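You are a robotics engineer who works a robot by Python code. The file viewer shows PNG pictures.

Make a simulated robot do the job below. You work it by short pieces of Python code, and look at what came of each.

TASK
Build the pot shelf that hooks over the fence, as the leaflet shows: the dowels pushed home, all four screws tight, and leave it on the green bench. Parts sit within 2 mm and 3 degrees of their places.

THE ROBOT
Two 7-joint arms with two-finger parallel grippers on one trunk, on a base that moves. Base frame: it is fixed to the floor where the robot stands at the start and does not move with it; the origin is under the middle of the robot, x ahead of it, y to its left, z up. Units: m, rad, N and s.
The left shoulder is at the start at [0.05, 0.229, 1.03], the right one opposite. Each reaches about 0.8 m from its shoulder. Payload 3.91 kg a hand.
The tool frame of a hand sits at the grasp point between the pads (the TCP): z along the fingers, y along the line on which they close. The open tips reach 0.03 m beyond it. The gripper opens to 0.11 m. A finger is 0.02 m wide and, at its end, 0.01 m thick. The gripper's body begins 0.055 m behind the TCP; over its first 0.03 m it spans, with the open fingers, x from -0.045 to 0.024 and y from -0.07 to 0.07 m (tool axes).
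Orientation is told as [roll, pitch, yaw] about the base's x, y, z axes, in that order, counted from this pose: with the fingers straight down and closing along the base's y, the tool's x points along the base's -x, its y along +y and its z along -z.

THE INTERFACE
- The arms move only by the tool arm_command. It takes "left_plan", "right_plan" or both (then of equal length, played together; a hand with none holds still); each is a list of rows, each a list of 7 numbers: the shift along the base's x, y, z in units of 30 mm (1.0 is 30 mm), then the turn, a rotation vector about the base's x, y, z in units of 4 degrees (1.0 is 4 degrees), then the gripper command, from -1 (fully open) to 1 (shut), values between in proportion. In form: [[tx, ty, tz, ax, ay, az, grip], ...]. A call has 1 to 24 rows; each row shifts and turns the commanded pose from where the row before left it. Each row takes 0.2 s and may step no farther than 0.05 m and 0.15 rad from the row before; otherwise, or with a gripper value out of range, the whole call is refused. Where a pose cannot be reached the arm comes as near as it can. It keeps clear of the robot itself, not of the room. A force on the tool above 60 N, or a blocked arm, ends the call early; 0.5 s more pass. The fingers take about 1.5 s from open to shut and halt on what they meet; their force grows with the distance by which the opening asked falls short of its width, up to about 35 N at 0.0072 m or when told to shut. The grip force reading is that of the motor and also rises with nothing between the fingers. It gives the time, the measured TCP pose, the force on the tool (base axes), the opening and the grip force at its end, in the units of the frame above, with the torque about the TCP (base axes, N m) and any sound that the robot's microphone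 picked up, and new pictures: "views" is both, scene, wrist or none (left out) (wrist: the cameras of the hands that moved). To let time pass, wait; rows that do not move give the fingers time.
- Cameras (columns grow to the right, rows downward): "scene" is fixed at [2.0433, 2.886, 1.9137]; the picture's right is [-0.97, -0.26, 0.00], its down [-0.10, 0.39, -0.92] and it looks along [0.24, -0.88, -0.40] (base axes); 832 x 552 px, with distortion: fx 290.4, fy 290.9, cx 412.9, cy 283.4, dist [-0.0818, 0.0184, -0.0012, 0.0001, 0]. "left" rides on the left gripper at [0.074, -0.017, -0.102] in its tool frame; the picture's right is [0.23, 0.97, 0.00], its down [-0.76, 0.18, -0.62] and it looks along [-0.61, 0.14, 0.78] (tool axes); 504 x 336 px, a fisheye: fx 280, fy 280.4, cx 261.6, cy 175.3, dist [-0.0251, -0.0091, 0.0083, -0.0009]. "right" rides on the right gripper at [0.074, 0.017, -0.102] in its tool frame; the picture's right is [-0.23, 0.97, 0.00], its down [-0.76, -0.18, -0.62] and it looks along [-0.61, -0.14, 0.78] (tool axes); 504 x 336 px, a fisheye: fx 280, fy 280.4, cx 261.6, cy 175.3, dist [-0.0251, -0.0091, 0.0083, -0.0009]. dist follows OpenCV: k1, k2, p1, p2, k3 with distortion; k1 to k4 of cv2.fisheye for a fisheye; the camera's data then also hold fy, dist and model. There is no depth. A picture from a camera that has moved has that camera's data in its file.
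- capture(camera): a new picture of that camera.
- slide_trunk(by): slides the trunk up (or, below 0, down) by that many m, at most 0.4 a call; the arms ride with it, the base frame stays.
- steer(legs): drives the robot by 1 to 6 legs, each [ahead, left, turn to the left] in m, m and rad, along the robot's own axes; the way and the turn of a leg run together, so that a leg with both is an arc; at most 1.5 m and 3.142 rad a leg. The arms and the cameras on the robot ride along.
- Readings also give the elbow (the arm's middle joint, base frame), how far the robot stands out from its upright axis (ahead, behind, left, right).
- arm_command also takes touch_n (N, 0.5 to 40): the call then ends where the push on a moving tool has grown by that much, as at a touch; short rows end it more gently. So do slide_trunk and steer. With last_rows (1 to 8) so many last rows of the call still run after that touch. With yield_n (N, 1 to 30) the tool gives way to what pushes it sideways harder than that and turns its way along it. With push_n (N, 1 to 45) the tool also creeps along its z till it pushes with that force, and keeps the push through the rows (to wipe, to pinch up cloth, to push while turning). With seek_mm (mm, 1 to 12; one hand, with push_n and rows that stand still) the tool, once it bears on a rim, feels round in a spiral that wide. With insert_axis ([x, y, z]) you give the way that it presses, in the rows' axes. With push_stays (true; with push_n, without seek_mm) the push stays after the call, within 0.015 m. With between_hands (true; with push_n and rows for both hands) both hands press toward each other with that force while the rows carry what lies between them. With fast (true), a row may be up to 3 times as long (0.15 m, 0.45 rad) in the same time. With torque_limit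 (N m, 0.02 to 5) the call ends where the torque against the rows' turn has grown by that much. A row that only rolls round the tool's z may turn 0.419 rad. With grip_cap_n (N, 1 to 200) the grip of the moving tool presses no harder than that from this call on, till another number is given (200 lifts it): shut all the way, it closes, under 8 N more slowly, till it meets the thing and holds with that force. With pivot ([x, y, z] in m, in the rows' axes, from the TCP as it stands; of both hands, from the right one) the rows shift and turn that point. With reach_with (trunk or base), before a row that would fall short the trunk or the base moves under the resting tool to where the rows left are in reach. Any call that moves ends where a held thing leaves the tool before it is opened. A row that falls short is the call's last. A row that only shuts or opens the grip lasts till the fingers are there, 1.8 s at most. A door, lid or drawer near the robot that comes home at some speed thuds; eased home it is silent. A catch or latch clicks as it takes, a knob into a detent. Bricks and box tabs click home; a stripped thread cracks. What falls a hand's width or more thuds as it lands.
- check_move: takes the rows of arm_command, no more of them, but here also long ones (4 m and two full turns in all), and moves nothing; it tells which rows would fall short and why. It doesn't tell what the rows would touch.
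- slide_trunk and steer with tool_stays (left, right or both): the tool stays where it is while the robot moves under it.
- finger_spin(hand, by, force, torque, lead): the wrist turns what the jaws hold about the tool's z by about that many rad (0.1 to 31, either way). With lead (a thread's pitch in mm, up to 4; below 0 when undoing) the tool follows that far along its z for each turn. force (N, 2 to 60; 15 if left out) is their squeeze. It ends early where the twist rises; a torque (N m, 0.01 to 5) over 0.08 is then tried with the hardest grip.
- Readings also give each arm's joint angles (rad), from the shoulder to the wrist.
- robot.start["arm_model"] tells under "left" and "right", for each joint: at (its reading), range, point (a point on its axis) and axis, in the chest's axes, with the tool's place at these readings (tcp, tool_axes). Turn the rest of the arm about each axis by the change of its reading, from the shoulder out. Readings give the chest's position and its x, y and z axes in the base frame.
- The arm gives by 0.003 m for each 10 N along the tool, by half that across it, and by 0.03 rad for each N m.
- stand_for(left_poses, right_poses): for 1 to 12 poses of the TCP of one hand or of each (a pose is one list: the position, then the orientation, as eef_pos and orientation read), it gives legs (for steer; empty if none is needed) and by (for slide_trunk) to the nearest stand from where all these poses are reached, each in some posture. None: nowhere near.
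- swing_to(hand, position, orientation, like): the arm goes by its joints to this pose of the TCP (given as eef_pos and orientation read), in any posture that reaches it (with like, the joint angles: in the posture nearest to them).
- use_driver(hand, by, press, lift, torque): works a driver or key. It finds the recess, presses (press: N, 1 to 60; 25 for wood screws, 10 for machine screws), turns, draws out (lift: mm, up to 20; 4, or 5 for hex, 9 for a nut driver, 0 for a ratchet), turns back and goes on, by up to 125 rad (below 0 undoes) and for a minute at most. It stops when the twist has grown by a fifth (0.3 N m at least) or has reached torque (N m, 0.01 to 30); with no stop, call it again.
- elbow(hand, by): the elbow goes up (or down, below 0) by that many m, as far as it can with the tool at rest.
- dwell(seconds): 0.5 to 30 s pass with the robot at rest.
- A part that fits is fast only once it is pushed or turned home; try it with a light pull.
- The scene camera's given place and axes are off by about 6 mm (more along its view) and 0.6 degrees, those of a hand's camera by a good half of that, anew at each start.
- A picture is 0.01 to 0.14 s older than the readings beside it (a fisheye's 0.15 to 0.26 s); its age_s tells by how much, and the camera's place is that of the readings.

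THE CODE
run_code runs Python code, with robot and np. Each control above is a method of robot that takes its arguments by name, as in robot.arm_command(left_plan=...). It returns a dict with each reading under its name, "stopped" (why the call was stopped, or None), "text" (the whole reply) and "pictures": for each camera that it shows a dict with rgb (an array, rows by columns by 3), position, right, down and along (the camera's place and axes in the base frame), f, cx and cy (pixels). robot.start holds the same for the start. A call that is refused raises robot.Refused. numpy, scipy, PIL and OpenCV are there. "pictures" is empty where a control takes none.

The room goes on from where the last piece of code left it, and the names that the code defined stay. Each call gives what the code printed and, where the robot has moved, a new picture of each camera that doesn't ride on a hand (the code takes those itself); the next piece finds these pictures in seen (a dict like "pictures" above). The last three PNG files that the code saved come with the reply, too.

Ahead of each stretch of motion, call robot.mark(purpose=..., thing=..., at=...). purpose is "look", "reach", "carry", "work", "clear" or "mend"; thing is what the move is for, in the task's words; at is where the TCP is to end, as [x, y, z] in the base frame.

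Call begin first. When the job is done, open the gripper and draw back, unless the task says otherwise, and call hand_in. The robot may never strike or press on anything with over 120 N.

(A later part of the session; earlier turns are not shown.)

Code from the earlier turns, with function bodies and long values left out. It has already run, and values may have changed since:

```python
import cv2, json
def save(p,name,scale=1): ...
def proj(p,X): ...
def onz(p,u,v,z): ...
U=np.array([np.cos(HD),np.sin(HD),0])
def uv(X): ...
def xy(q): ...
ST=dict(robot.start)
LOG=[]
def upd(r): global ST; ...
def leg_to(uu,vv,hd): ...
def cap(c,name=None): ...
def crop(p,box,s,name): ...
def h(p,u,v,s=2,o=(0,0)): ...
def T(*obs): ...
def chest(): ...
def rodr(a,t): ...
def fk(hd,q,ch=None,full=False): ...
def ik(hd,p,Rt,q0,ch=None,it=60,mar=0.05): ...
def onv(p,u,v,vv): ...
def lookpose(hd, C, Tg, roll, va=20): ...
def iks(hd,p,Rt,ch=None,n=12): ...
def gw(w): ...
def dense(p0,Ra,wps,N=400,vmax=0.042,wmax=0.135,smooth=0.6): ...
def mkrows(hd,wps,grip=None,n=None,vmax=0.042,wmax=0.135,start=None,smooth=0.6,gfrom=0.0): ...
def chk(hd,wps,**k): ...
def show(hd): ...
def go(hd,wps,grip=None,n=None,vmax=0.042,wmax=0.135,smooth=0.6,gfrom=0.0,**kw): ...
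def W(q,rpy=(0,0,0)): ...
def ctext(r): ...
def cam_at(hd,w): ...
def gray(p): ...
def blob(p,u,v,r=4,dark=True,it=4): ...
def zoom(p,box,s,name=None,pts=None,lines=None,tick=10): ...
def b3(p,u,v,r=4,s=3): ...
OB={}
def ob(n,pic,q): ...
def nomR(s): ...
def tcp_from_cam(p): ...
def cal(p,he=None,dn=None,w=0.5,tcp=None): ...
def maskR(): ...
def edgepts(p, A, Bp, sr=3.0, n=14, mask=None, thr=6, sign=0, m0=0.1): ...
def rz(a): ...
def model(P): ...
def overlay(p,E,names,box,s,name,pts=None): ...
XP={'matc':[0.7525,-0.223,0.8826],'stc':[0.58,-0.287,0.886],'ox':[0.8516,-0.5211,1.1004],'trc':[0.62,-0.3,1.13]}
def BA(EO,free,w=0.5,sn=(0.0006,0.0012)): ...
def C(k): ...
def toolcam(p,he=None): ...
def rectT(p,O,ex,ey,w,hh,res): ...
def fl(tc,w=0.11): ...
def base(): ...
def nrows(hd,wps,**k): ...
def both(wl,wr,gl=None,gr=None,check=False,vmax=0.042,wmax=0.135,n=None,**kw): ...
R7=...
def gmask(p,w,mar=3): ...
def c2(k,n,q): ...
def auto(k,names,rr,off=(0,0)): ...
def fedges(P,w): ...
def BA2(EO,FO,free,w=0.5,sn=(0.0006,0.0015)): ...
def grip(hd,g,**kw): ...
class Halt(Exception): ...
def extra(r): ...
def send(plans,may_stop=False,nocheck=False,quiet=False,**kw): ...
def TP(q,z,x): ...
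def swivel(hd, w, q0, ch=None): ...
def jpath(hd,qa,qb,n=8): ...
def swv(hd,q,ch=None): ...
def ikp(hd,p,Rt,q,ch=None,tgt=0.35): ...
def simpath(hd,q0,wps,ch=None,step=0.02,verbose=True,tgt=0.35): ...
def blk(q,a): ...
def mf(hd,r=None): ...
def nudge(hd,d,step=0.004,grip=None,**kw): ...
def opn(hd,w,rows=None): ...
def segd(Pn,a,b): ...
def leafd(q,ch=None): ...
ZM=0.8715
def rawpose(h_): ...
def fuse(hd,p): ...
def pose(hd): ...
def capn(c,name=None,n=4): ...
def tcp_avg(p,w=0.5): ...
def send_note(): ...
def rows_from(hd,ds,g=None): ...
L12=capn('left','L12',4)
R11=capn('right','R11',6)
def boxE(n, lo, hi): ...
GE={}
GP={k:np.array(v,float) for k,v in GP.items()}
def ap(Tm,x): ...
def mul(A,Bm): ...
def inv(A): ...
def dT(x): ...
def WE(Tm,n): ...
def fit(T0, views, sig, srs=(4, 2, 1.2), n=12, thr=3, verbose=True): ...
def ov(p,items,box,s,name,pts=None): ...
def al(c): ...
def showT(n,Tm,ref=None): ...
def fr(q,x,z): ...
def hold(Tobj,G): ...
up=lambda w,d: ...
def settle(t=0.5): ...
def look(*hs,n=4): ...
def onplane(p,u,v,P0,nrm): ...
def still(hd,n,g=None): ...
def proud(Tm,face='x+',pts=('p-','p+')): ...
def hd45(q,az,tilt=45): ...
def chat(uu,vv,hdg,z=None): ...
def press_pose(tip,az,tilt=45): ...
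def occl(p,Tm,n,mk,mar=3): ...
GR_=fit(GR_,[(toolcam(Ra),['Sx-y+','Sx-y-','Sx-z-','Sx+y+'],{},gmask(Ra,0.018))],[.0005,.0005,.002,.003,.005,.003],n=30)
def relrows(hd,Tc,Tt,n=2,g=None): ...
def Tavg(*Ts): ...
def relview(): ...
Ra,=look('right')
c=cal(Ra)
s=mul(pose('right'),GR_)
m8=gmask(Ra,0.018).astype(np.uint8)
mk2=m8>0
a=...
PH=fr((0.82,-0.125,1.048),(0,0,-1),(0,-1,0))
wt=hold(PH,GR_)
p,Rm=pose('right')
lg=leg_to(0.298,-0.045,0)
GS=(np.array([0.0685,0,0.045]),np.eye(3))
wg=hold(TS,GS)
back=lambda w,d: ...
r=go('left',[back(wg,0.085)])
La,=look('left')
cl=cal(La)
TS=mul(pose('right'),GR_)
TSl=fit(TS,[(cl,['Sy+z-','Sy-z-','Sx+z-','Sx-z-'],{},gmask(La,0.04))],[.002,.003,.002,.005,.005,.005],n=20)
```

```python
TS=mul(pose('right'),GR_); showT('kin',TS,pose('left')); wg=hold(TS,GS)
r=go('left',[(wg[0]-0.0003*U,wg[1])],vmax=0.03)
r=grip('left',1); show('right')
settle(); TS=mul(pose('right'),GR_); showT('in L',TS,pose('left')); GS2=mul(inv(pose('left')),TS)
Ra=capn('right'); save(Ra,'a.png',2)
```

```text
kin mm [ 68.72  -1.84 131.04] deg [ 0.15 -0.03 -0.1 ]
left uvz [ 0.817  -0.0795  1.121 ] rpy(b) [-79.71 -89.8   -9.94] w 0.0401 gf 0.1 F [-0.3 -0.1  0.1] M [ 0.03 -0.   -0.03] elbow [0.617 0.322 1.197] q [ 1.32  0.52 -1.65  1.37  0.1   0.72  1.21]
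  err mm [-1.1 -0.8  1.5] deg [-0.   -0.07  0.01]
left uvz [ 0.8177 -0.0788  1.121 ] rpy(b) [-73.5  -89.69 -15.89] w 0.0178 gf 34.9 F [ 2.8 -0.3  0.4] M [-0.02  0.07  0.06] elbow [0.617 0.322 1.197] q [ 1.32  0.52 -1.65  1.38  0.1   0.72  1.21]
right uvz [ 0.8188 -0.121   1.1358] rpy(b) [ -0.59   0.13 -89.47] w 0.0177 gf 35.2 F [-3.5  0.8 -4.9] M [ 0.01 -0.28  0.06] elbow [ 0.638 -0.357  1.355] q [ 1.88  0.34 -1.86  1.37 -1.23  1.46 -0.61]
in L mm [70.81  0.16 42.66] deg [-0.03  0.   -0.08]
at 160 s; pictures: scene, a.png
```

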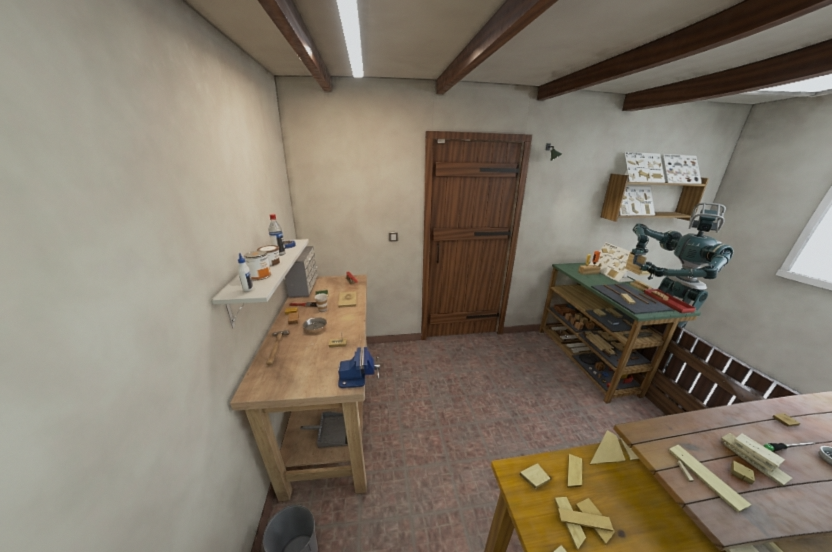

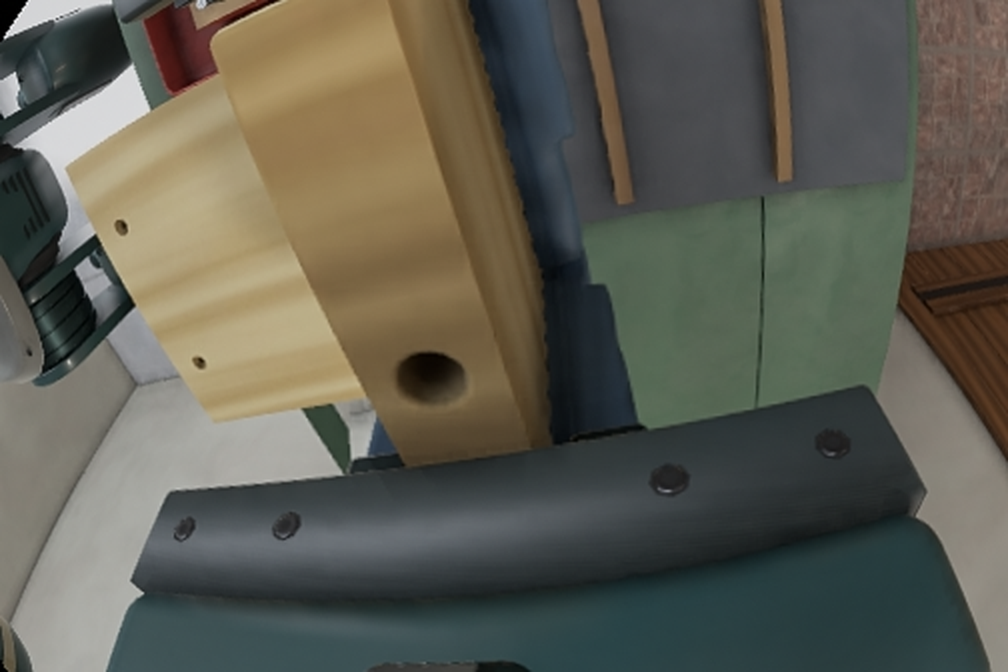

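```python
robot.mark(purpose='clear',thing='the shelf board',at=list(pose('right')[0]+[0,0,0.11]))
opn('right',0.04)
p,Rm=pose('right'); r=go('right',[(p+[0,0,0.115],Rm)],vmax=0.035); show('left')
Ra,=look('right'); c=cal(Ra); TS=mul(pose('left'),GS2)
TS=fit(TS,[(c,['Sx-y+','Sx-y-','Sx-z+','Bx-y-','Bx-z+'],{**{k:blob(Ra,*proj(c,ap(TS,GP[k]))[0],8.5) for k in ('f-','f+')},**{k:blob(Ra,*proj(c,ap(TS,GP[k]))[0],4.5) for k in ('t-','t+')}},gmask(Ra,0.04))],[.003,.003,.003,.01,.01,.03])
showT('in L',TS,pose('left')); GS2=mul(inv(pose('left')),TS)
ov(c,[(TS,al('SB')+['f+','f-','t+','t-'])],(0,0,504,240),3,'a.png'); print(XP['ox'])
zoom(R7,(40,70,160,200),8,'b.png')
```

```text
right uvz [ 0.8203 -0.1235  1.2508] rpy(b) [ -0.63   0.17 -89.45] w 0.0399 gf 0.0 F [0.4 0.2 1. ] M [-0.04 -0.02 -0.03] elbow [ 0.622 -0.347  1.398] q [ 2.03  0.3  -1.76  1.2  -1.13  1.69 -0.68]
  err mm [ 0.1 -1.9  0.9] deg [-0.   -0.02 -0.04]
left uvz [ 0.8163 -0.0793  1.1196] rpy(b) [  29.6   -89.55 -119.28] w 0.0178 gf 34.9 F [ 0.9 -0.4  0. ] M [ 0.16 -0.27  0.  ] elbow [0.617 0.322 1.198] q [ 1.32  0.52 -1.65  1.38  0.09  0.72  1.21]
fit d mm [-0.56  0.15  0.48] deg [-0.14  0.1   0.15] sd [0.44 0.24 0.38] [0.1  0.13 0.07] {(0, 'f-'): (0.1, 0.05), (0, 'f+'): (0.13, -0.31), (0, 't-'): (-0.01, 0.08), (0, 't+'): (-0.04, 0.14), (0, 'Sx-y+'): (-0.12, 0.53, 9), (0, 'Sx-y-'): (0.38, 0.47, 11), (0, 'Sx-z+'): (0.07, 0.23, 12), (0, 'Bx-y-'): (-0.08, 0.19, 12), (0, 'Bx-z+'): (-0.18, 0.11, 6)}
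in L mm [70.26  0.31 43.14] deg [-0.17  0.11  0.07]
[ 0.8556 -0.5307  1.094 ]
at 164 s; pictures: scene, a.png, b.png
```

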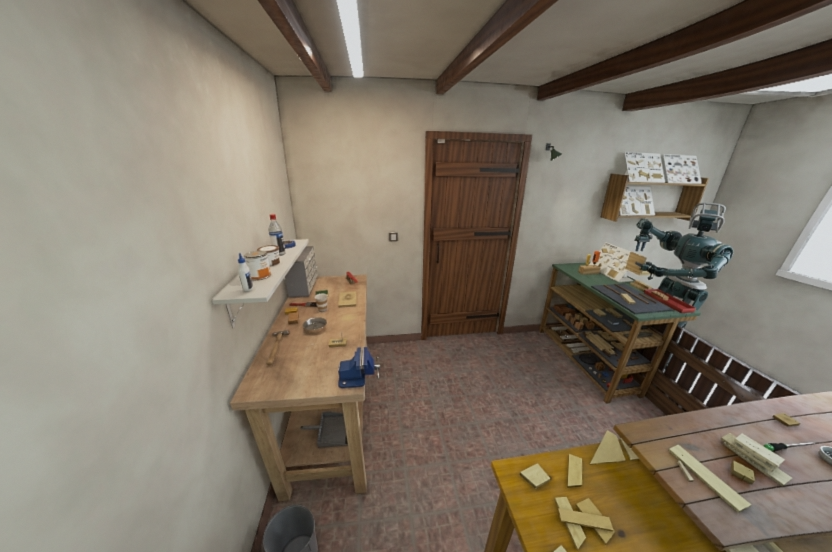

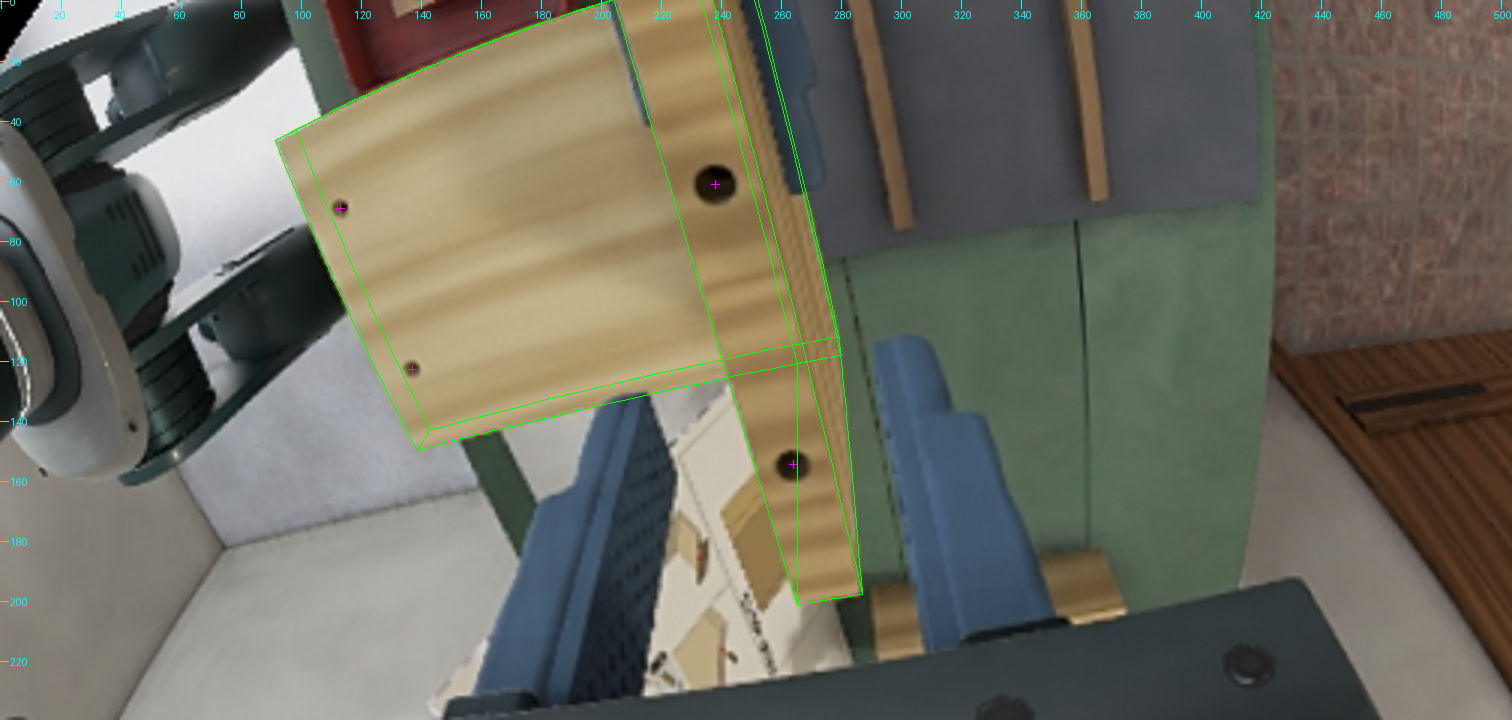

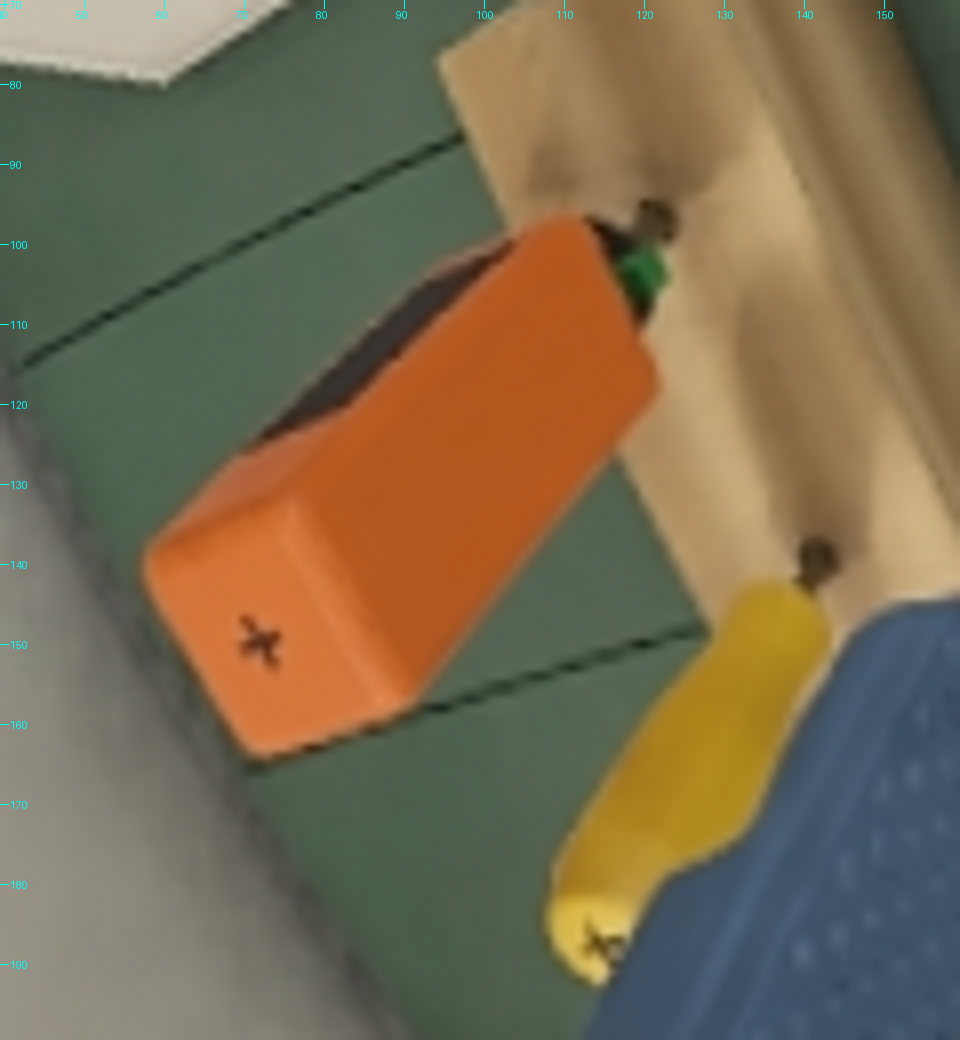

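```python
GS=(GS2[0].copy(),np.eye(3))
P1=fr((0.81,-0.125,ZM+0.14),(0,0,1),(0,-1,0)); w1_=hold(P1,GS)
wl=[TP((0.82,-0.08,1.125),(0,-1,0),(1,0,-1)),TP((0.82,-0.08,1.125),(0,-1,0),(1,0,0.3)),TP((0.815,-0.081,1.03),(0,-1,0),(0,0,1))]
DRV=np.array([0.8556,-0.5307,1.094])
wr=[W((0.835,-0.25,1.26),(0,0,-90)),W((DRV[0],DRV[1]+0.01,1.17),(0,0,-90))]
robot.mark(purpose='carry',thing='the shelf board with the back board',at=list(w1_[0]))
n=max(nrows('left',wl,wmax=0.146),2); print(n)
pl={'left':mkrows('left',wl,None,24),'right':mkrows('right',wr,gw(0.056),12)+still('right',12,gw(0.056))}
print(max(np.linalg.norm(r_[3:6]) for r_ in pl['left'])*np.radians(4),max(np.linalg.norm(r_[:3]) for r_ in pl['right'])*0.03)
r=send(pl); print(leafd(ST['right_joint angles']))
r=go('left',[up(w1_,0.006)],vmax=0.03)
r=nudge('left',[0,0,-0.012],step=0.0015,touch_n=5,may_stop=True)
showT('pair',mul(pose('left'),GS))
Ra,=look('right'); save(Ra,'a.png',3)
```

```text
23
0.13641774074748378 0.03759993334998356
left uvz [ 0.8159 -0.0795  1.0297] rpy(b) [ 60.77  89.35 151.03] w 0.0178 gf 34.9 F [-0.8  0.2 -5.1] M [ 0.19  0.27 -0.01] elbow [0.562 0.274 1.067] q [ 0.79  0.34 -0.98  1.17 -0.71  0.94 -1.65]
right uvz [ 0.8553 -0.5213  1.1715] rpy(b) [  0.27   0.07 -90.47] w 0.0562 gf 0.0 F [ 0.  -1.2 -0.5] M [ 0.03  0.01 -0.04] elbow [ 0.555 -0.499  1.33 ] q [ 1.89  0.87 -1.87  0.88 -1.38  1.66 -1.57]
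[0.211, 0.208, 0.232]
left uvz [ 0.8105 -0.0838  0.9482] rpy(b) [ 144.36   89.85 -125.96] w 0.0178 gf 35.3 F [ 0.1 -0.1 -4.7] M [ 0.23  0.27 -0.01] elbow [0.555 0.233 1.046] q [ 0.72  0.21 -0.95  0.88 -0.7   1.09 -1.89]
  err mm [ 0.2 -1.9  0.9] deg [-0.12  0.09 -0.31]
NOTE: stopped in row 6 (left hand): the force on the tool changed by as much as was asked; the commanded pose now lies on the row's line, as far along as the tool got ["stopped in row 6 (left hand): the force on the tool changed by as much as was asked; the commanded pose now lies on the row's line, as far along as the tool got"]
left uvz [ 0.8102 -0.0829  0.9418] rpy(b) [ 56.91  89.88 146.57] w 0.0178 gf 34.8 F [ 1.1 -0.  -1.1] M [0.19 0.25 0.02] elbow [0.556 0.228 1.044] q [ 0.72  0.2  -0.95  0.85 -0.7   1.1  -1.9 ]
pair at [ 0.8097 -0.1261  1.012 ] axes [[0.0017, -0.0011, 1.0], [-1.0, 0.006, 0.0017], [-0.006, -1.0, -0.0011]]
at 173 s; pictures: scene, a.png
```

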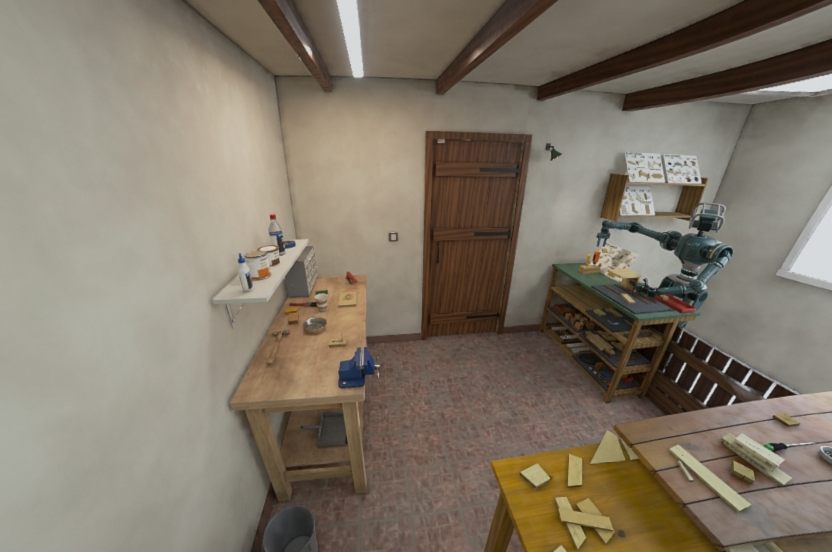

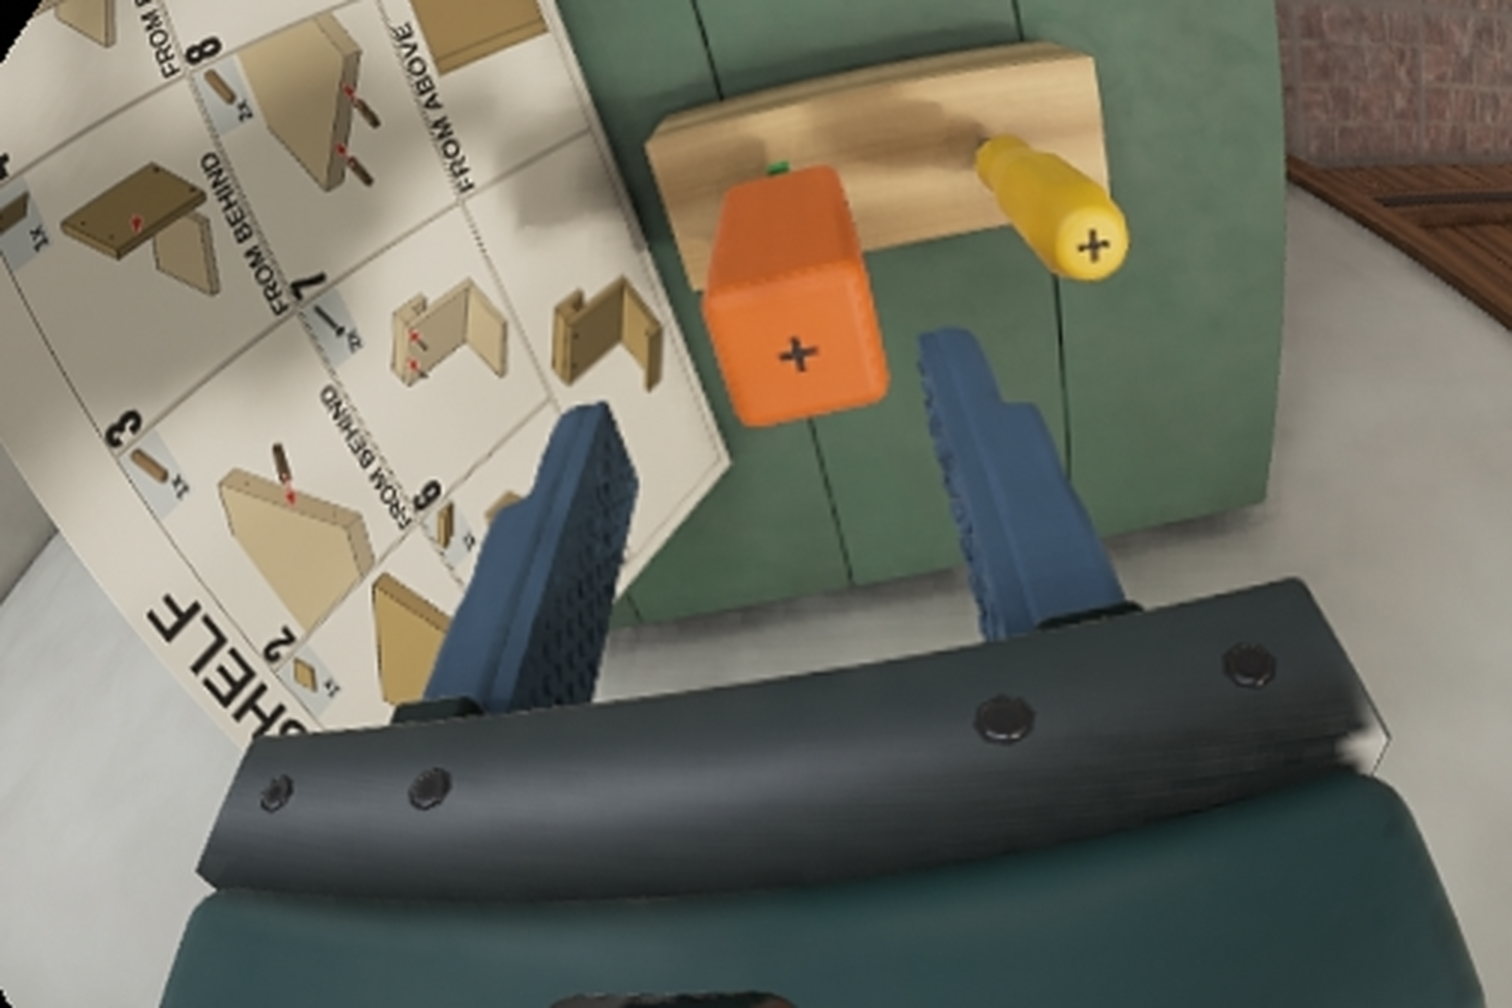

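```python
RD=Ra; c=cal(RD)
X,e=T((c,*b3(RD,797,354,8)),(C('R7'),*OB['ox']['R7']),(C('R3'),*OB['ox']['R3'])); print('X',X,e); DRV=X
zoom(L12,(150,0,260,70),12,'a.png',tick=5); zoom(RD,(220,40,310,150),9,'b.png',tick=5); zoom(R11,(0,220,80,336),9,'c.png',tick=5)
print([uv(onz(c,*q,X[2]-0.002)) for q in [(234.5,97),(287,86),(296,132),(248,142)]])
```

```text
X [ 0.8574 -0.5372  1.0883] [0.0008, 0.0015, 0.0016]
[array([ 0.8396, -0.5171,  1.0863]), array([ 0.8781, -0.5177,  1.0863]), array([ 0.8777, -0.5565,  1.0863]), array([ 0.8392, -0.5566,  1.0863])]
at 173 s; pictures: a.png, b.png, c.png
```

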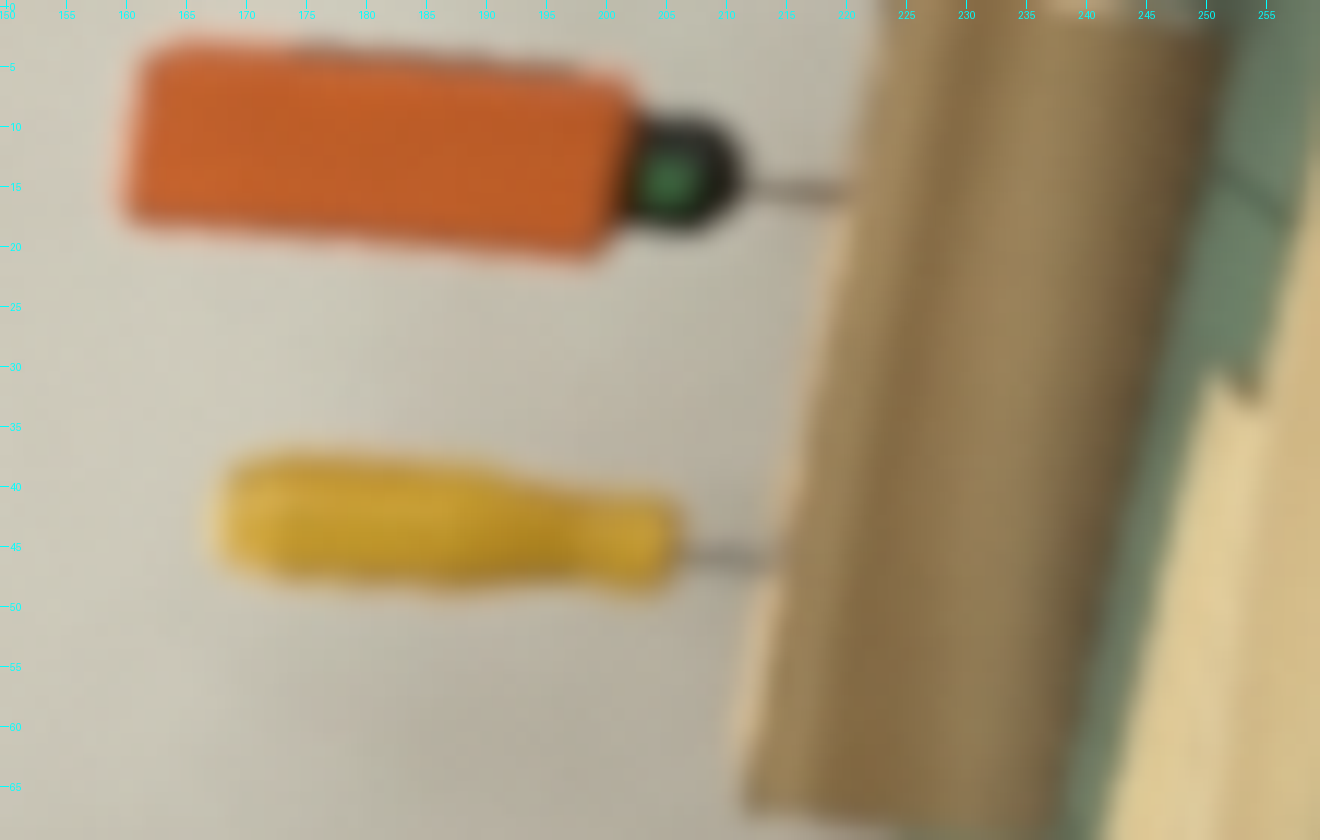

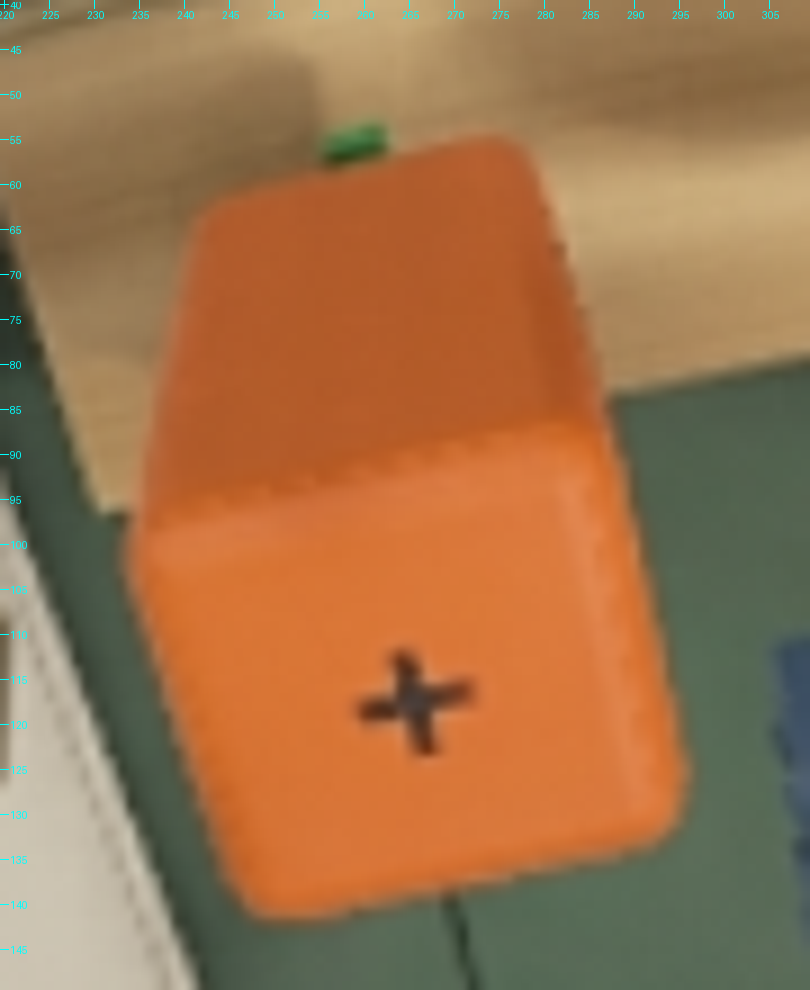

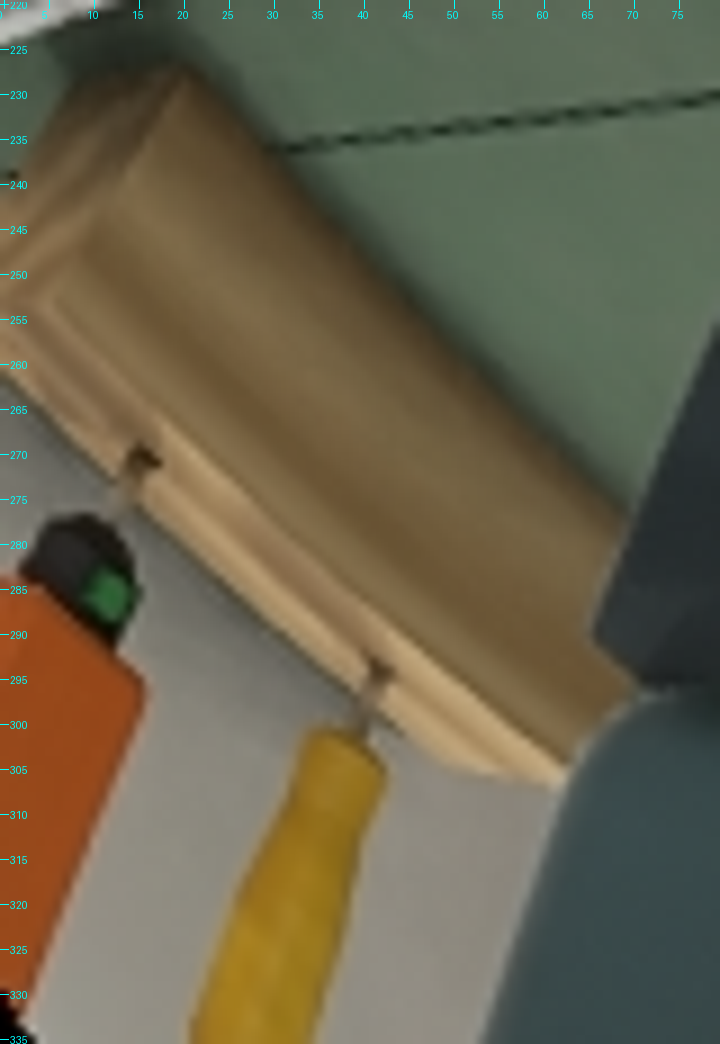

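```python
HOLE,e=T((C('R7'),121,96.8),(cal(R11),15.6,270.5),(cal(L12),220.5,15.5)); print('hole',HOLE,e)
cl=cal(L12)
for n,q in [('top',(160.7,10.7)),('body end',(201.3,13.8)),('nose end',(211.5,14.7))]: print(n,uv(onv(cl,*q,-0.517 if n!='nose end' else -0.535)))
GE.update(boxE('D',(-.02,-.02,0),(.02,.02,.105))); GP['X']=np.zeros(3)
TD0=W(DRV,(0,0,-90))
TD=fit(TD0,[(c,['Dx+y+','Dx+y-','Dx+z+'],{'X':b3(RD,797,354,8)},None),(C('R7'),['Dx+y+','Dx-y-'],{'X':OB['ox']['R7']},None),(cl,['Dx+y+','Dx+y-'],{},None)],[.003,.003,.003,.03,.03,.03],srs=(3,2,1.5))
showT('driver',TD); print('axis at holder',uv(ap(TD,[0,0,TD[0][2]-HOLE[2]])))
ov(c,[(TD,al('D'))],(220,40,310,150),8,'b.png'); ov(C('R7'),[(TD,al('D'))],(40,70,160,200),7,'a.png')
```

```text
hole [ 0.858  -0.5373  0.9292] [0.0007, 0.0022, 0.0024]
top [ 0.8556 -0.517   1.0825]
body end [ 0.8552 -0.517   0.9782]
nose end [ 0.8565 -0.535   0.9518]
fit d mm [-1.5   1.45  1.48] deg [-0.25  0.44 -2.42] sd [0.44 0.26 0.67] [0.26 0.27 0.62] {(0, 'X'): (1.59, -0.39), (1, 'X'): (-0.63, 0.04), (0, 'Dx+y+'): (-0.05, 0.47, 11), (0, 'Dx+y-'): (-0.23, 0.26, 12), (0, 'Dx+z+'): (0.02, 0.47, 12), (1, 'Dx+y+'): (-0.19, 0.31, 12), (1, 'Dx-y-'): (-0.43, 0.33, 12), (2, 'Dx+y+'): (0.79, 0.06, 12), (2, 'Dx+y-'): (1.16, 0.37, 5)}
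driver at [ 0.8588 -0.5387  1.0868] axes [[-0.0423, 0.9991, 0.0076], [0.9991, 0.0423, 0.0045], [0.0041, 0.0077, -1.0]]
axis at holder [ 0.8595 -0.5375  0.9292]
at 173 s; pictures: b.png, a.png
```

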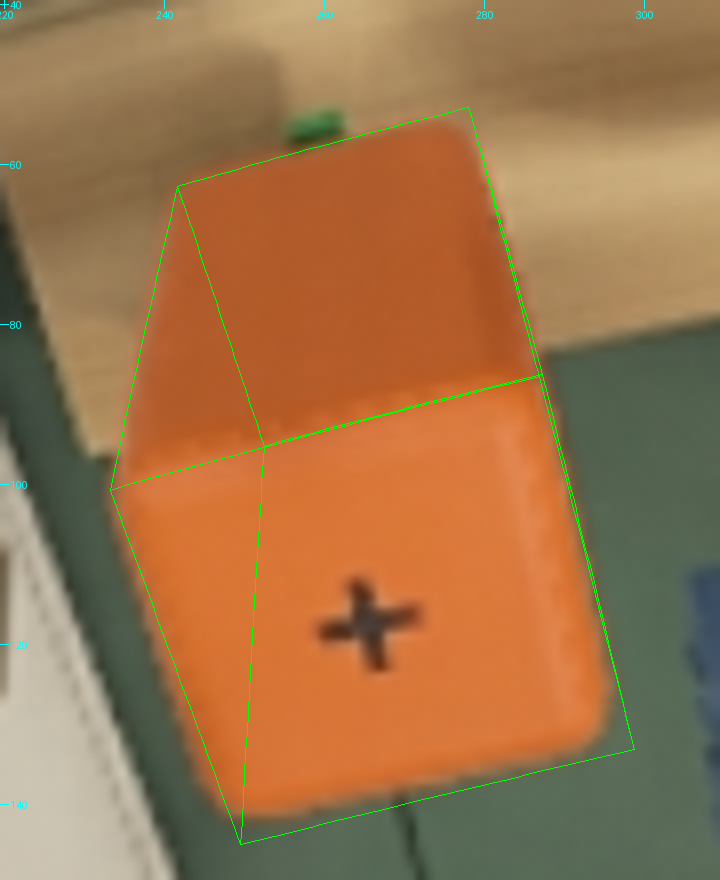

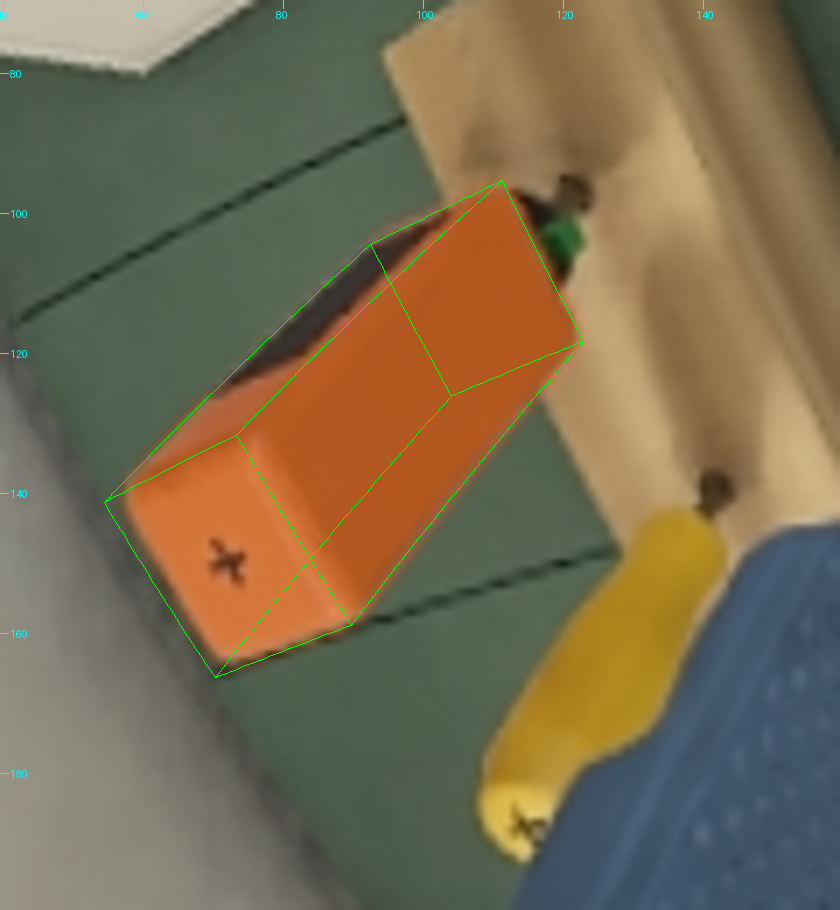

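```python
gD=W((0.8575,-0.537,1.033),(0,0,-90))
robot.mark(purpose='reach',thing='the electric driver',at=list(gD[0]))
r=go('right',[up(gD,0.10),up(gD,0.012)],vmax=0.03,smooth=0.3)
Ra,=look('right'); zoom(Ra,(150,0,380,240),4,'a.png')
r=nudge('right',[0,0,-0.018],step=0.002,touch_n=2.5,may_stop=True); print(leafd(ST['right_joint angles']))
```

```text
right uvz [ 0.8573 -0.5375  1.0453] rpy(b) [  0.2    0.06 -89.93] w 0.0562 gf 0.1 F [-0.5 -0.3  0.6] M [ 0.   -0.04  0.03] elbow [ 0.561 -0.504  1.274] q [ 1.64  0.9  -1.86  0.86 -1.38  1.42 -1.62]
  err mm [-0.2 -0.5  0.3] deg [ 0.06 -0.2   0.07]
NOTE: stopped in row 9 (right hand): the force on the tool changed by as much as was asked; the commanded pose now lies on the row's line, as far along as the tool got ["stopped in row 9 (right hand): the force on the tool changed by as much as was asked; the commanded pose now lies on the row's line, as far along as the tool got"]
right uvz [ 0.8584 -0.5364  1.0312] rpy(b) [  0.16   0.02 -89.92] w 0.0562 gf 0.2 F [ 0.8 -0.4  2.4] M [-0.04 -0.02  0.  ] elbow [ 0.563 -0.506  1.27 ] q [ 1.61  0.88 -1.86  0.84 -1.38  1.39 -1.63]
[0.153, 0.132, 0.169]
at 178 s; pictures: scene, a.png
```

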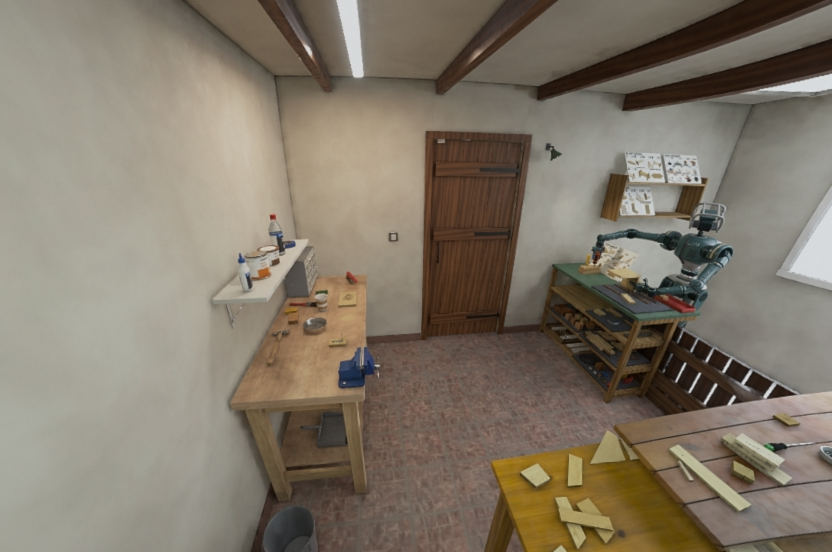

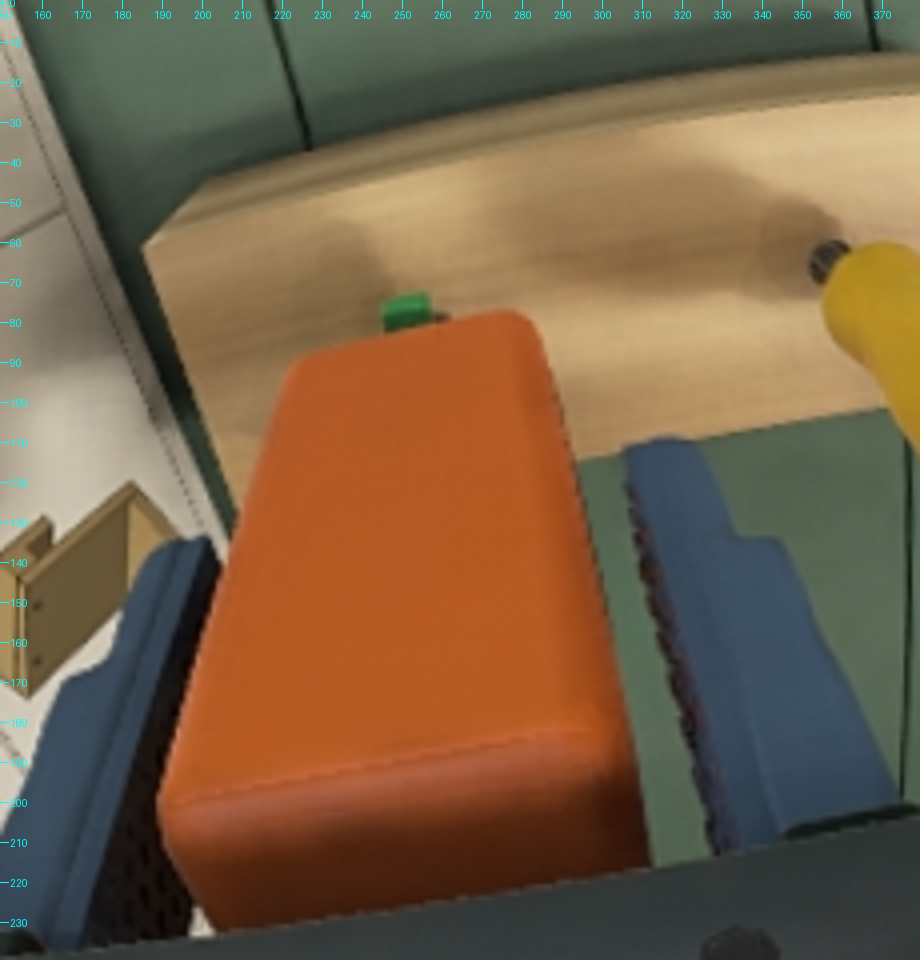

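```python
r=grip('right',1); settle(); DRV_HOME=pose('right'); RH0=capn('right','RH0'); show('right')
robot.mark(purpose='carry',thing='the electric driver',at=list(xy([0.64,0.014,1.09])))
r=nudge('right',[0,0,0.09],step=0.015)
Ra,=look('right'); RH1=Ra; zoom(Ra,(220,30,300,110),12,'a.png',tick=5); zoom(RH0,(220,30,300,110),12,'b.png',tick=5)
```

```text
right uvz [ 0.8574 -0.5366  1.0312] rpy(b) [  0.2   -0.11 -89.9 ] w 0.0469 gf 34.9 F [0.7 0.8 0.8] M [0.01 0.01 0.01] elbow [ 0.563 -0.503  1.271] q [ 1.61  0.89 -1.86  0.85 -1.38  1.39 -1.62]
right uvz [ 0.8575 -0.5365  1.0313] rpy(b) [  0.2   -0.07 -89.88] w 0.047 gf 33.5 F [ 0.3 -0.8  1. ] M [0.01 0.04 0.  ] elbow [ 0.563 -0.503  1.271] q [ 1.61  0.89 -1.86  0.85 -1.38  1.39 -1.62]
right uvz [ 0.8581 -0.5354  1.1214] rpy(b) [  0.17  -0.06 -89.92] w 0.0467 gf 33.9 F [ 0.2 -1.  -3. ] M [-0.04  0.01  0.  ] elbow [ 0.554 -0.504  1.304] q [ 1.78  0.89 -1.83  0.86 -1.41  1.58 -1.61]
at 182 s; pictures: scene, a.png, b.png
```

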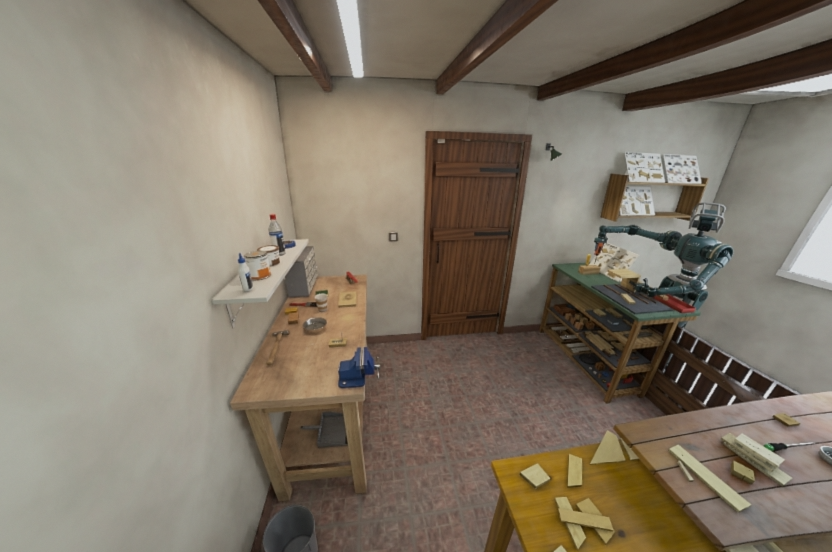

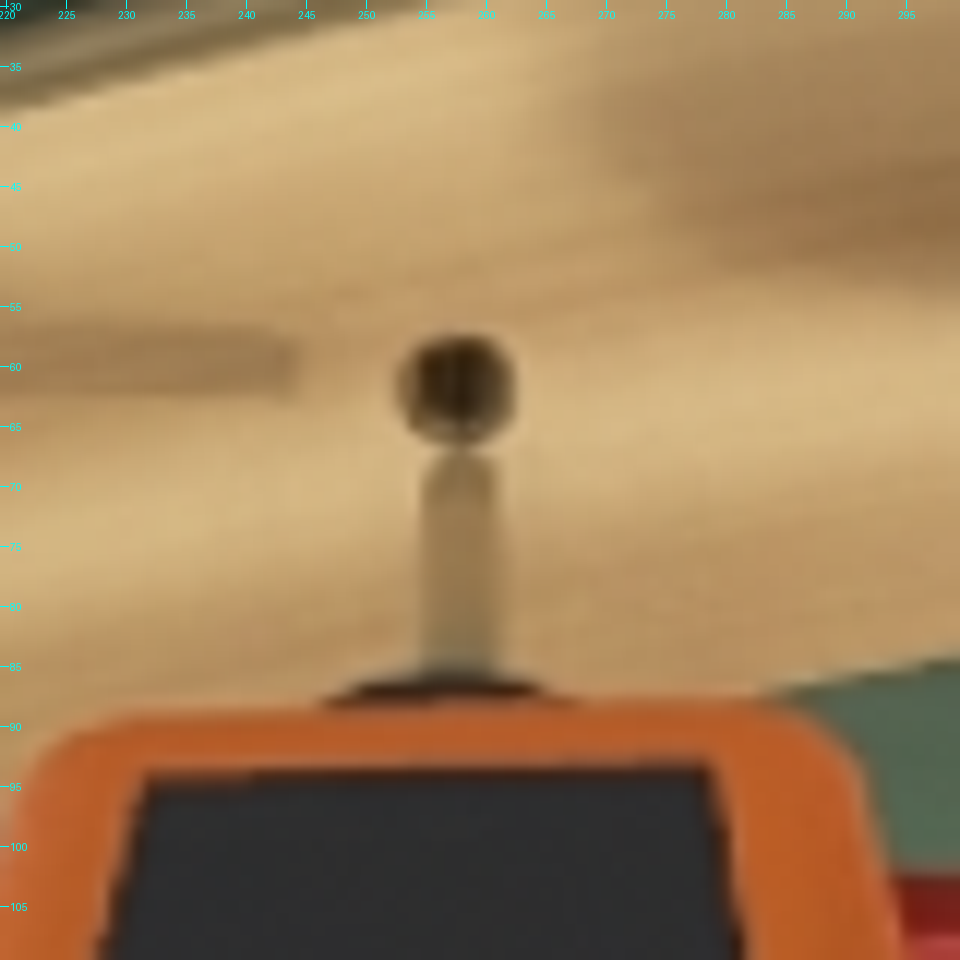

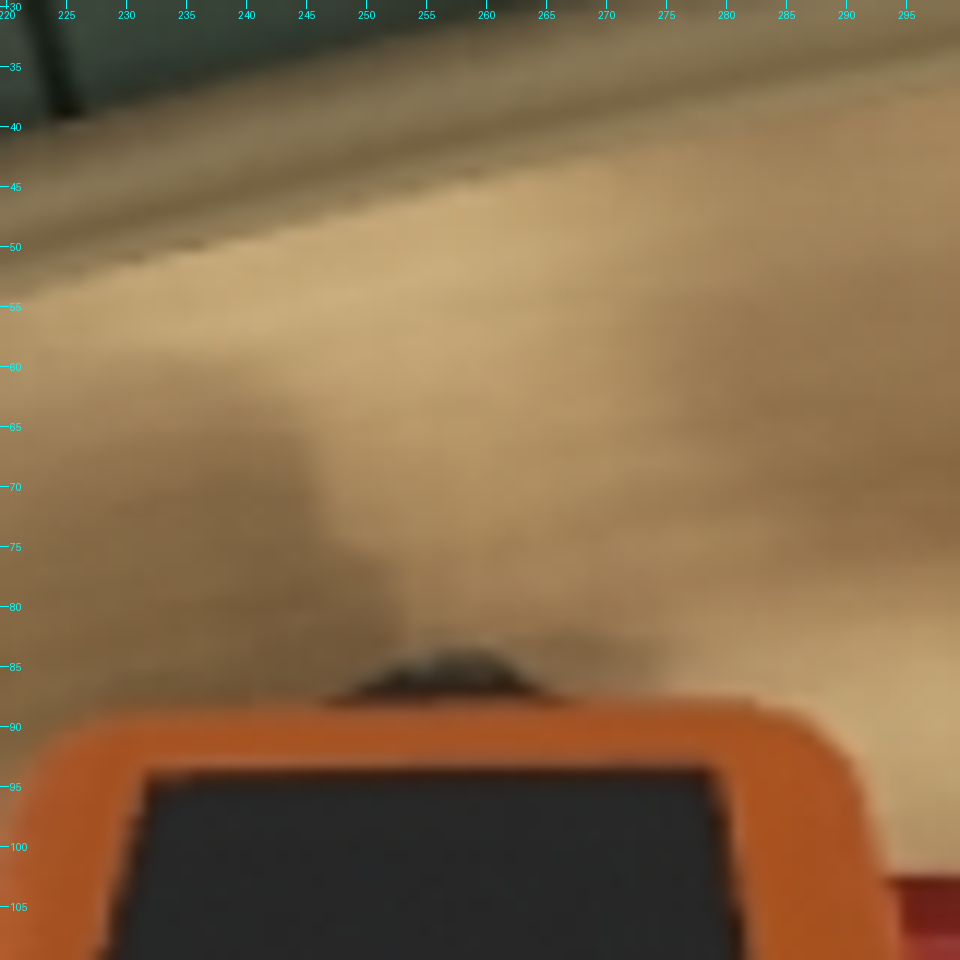

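```python
save(RH1,'a.png',3)
for l in LOG[-7:]: print(l['time_s'],l.get('right_width'),l.get('right_moment'),l.get('right_wrist_force'),[x for x in extra(l)],[k for k in l if k not in robot.start])
La=capn('left'); save(La,'b.png',2)
```

```text
174.3 0.0562 [0.02, -0.04, 0.03] [-0.3, -0.5, 0.6] [] ["right joints allow a turn about the tool's z of"]
174.8 0.0562 [0.01, -0.01, -0.01] [-0.1, 0.3, -0.2] [] ['left_mean force', 'right_mean force']
177.4 0.0562 [-0.03, -0.03, 0.0] [0.9, 0.0, 2.4] ["stopped in row 9 (right hand): the force on the tool changed by as much as was asked; the commanded pose now lies on the row's line, as far along as the tool got"] ["right joints allow a turn about the tool's z of", 'stopped in row 9 (right hand)']
178.8 0.0469 [0.01, 0.01, 0.01] [0.3, 1.0, 0.8] [] ['left_mean force', 'right_mean force', "right joints allow a turn about the tool's z of"]
179.5 0.047 [-0.01, 0.04, 0.0] [0.6, -0.6, 1.0] [] ['left_mean force', 'right_mean force']
181.1 0.0467 [-0.04, -0.01, 0.0] [0.6, -0.8, -3.0] [] ["right joints allow a turn about the tool's z of"]
181.6 0.0467 [0.01, 0.02, 0.0] [-0.5, -0.6, -3.5] [] ['left_mean force', 'right_mean force']
at 182 s; pictures: a.png, b.png
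```

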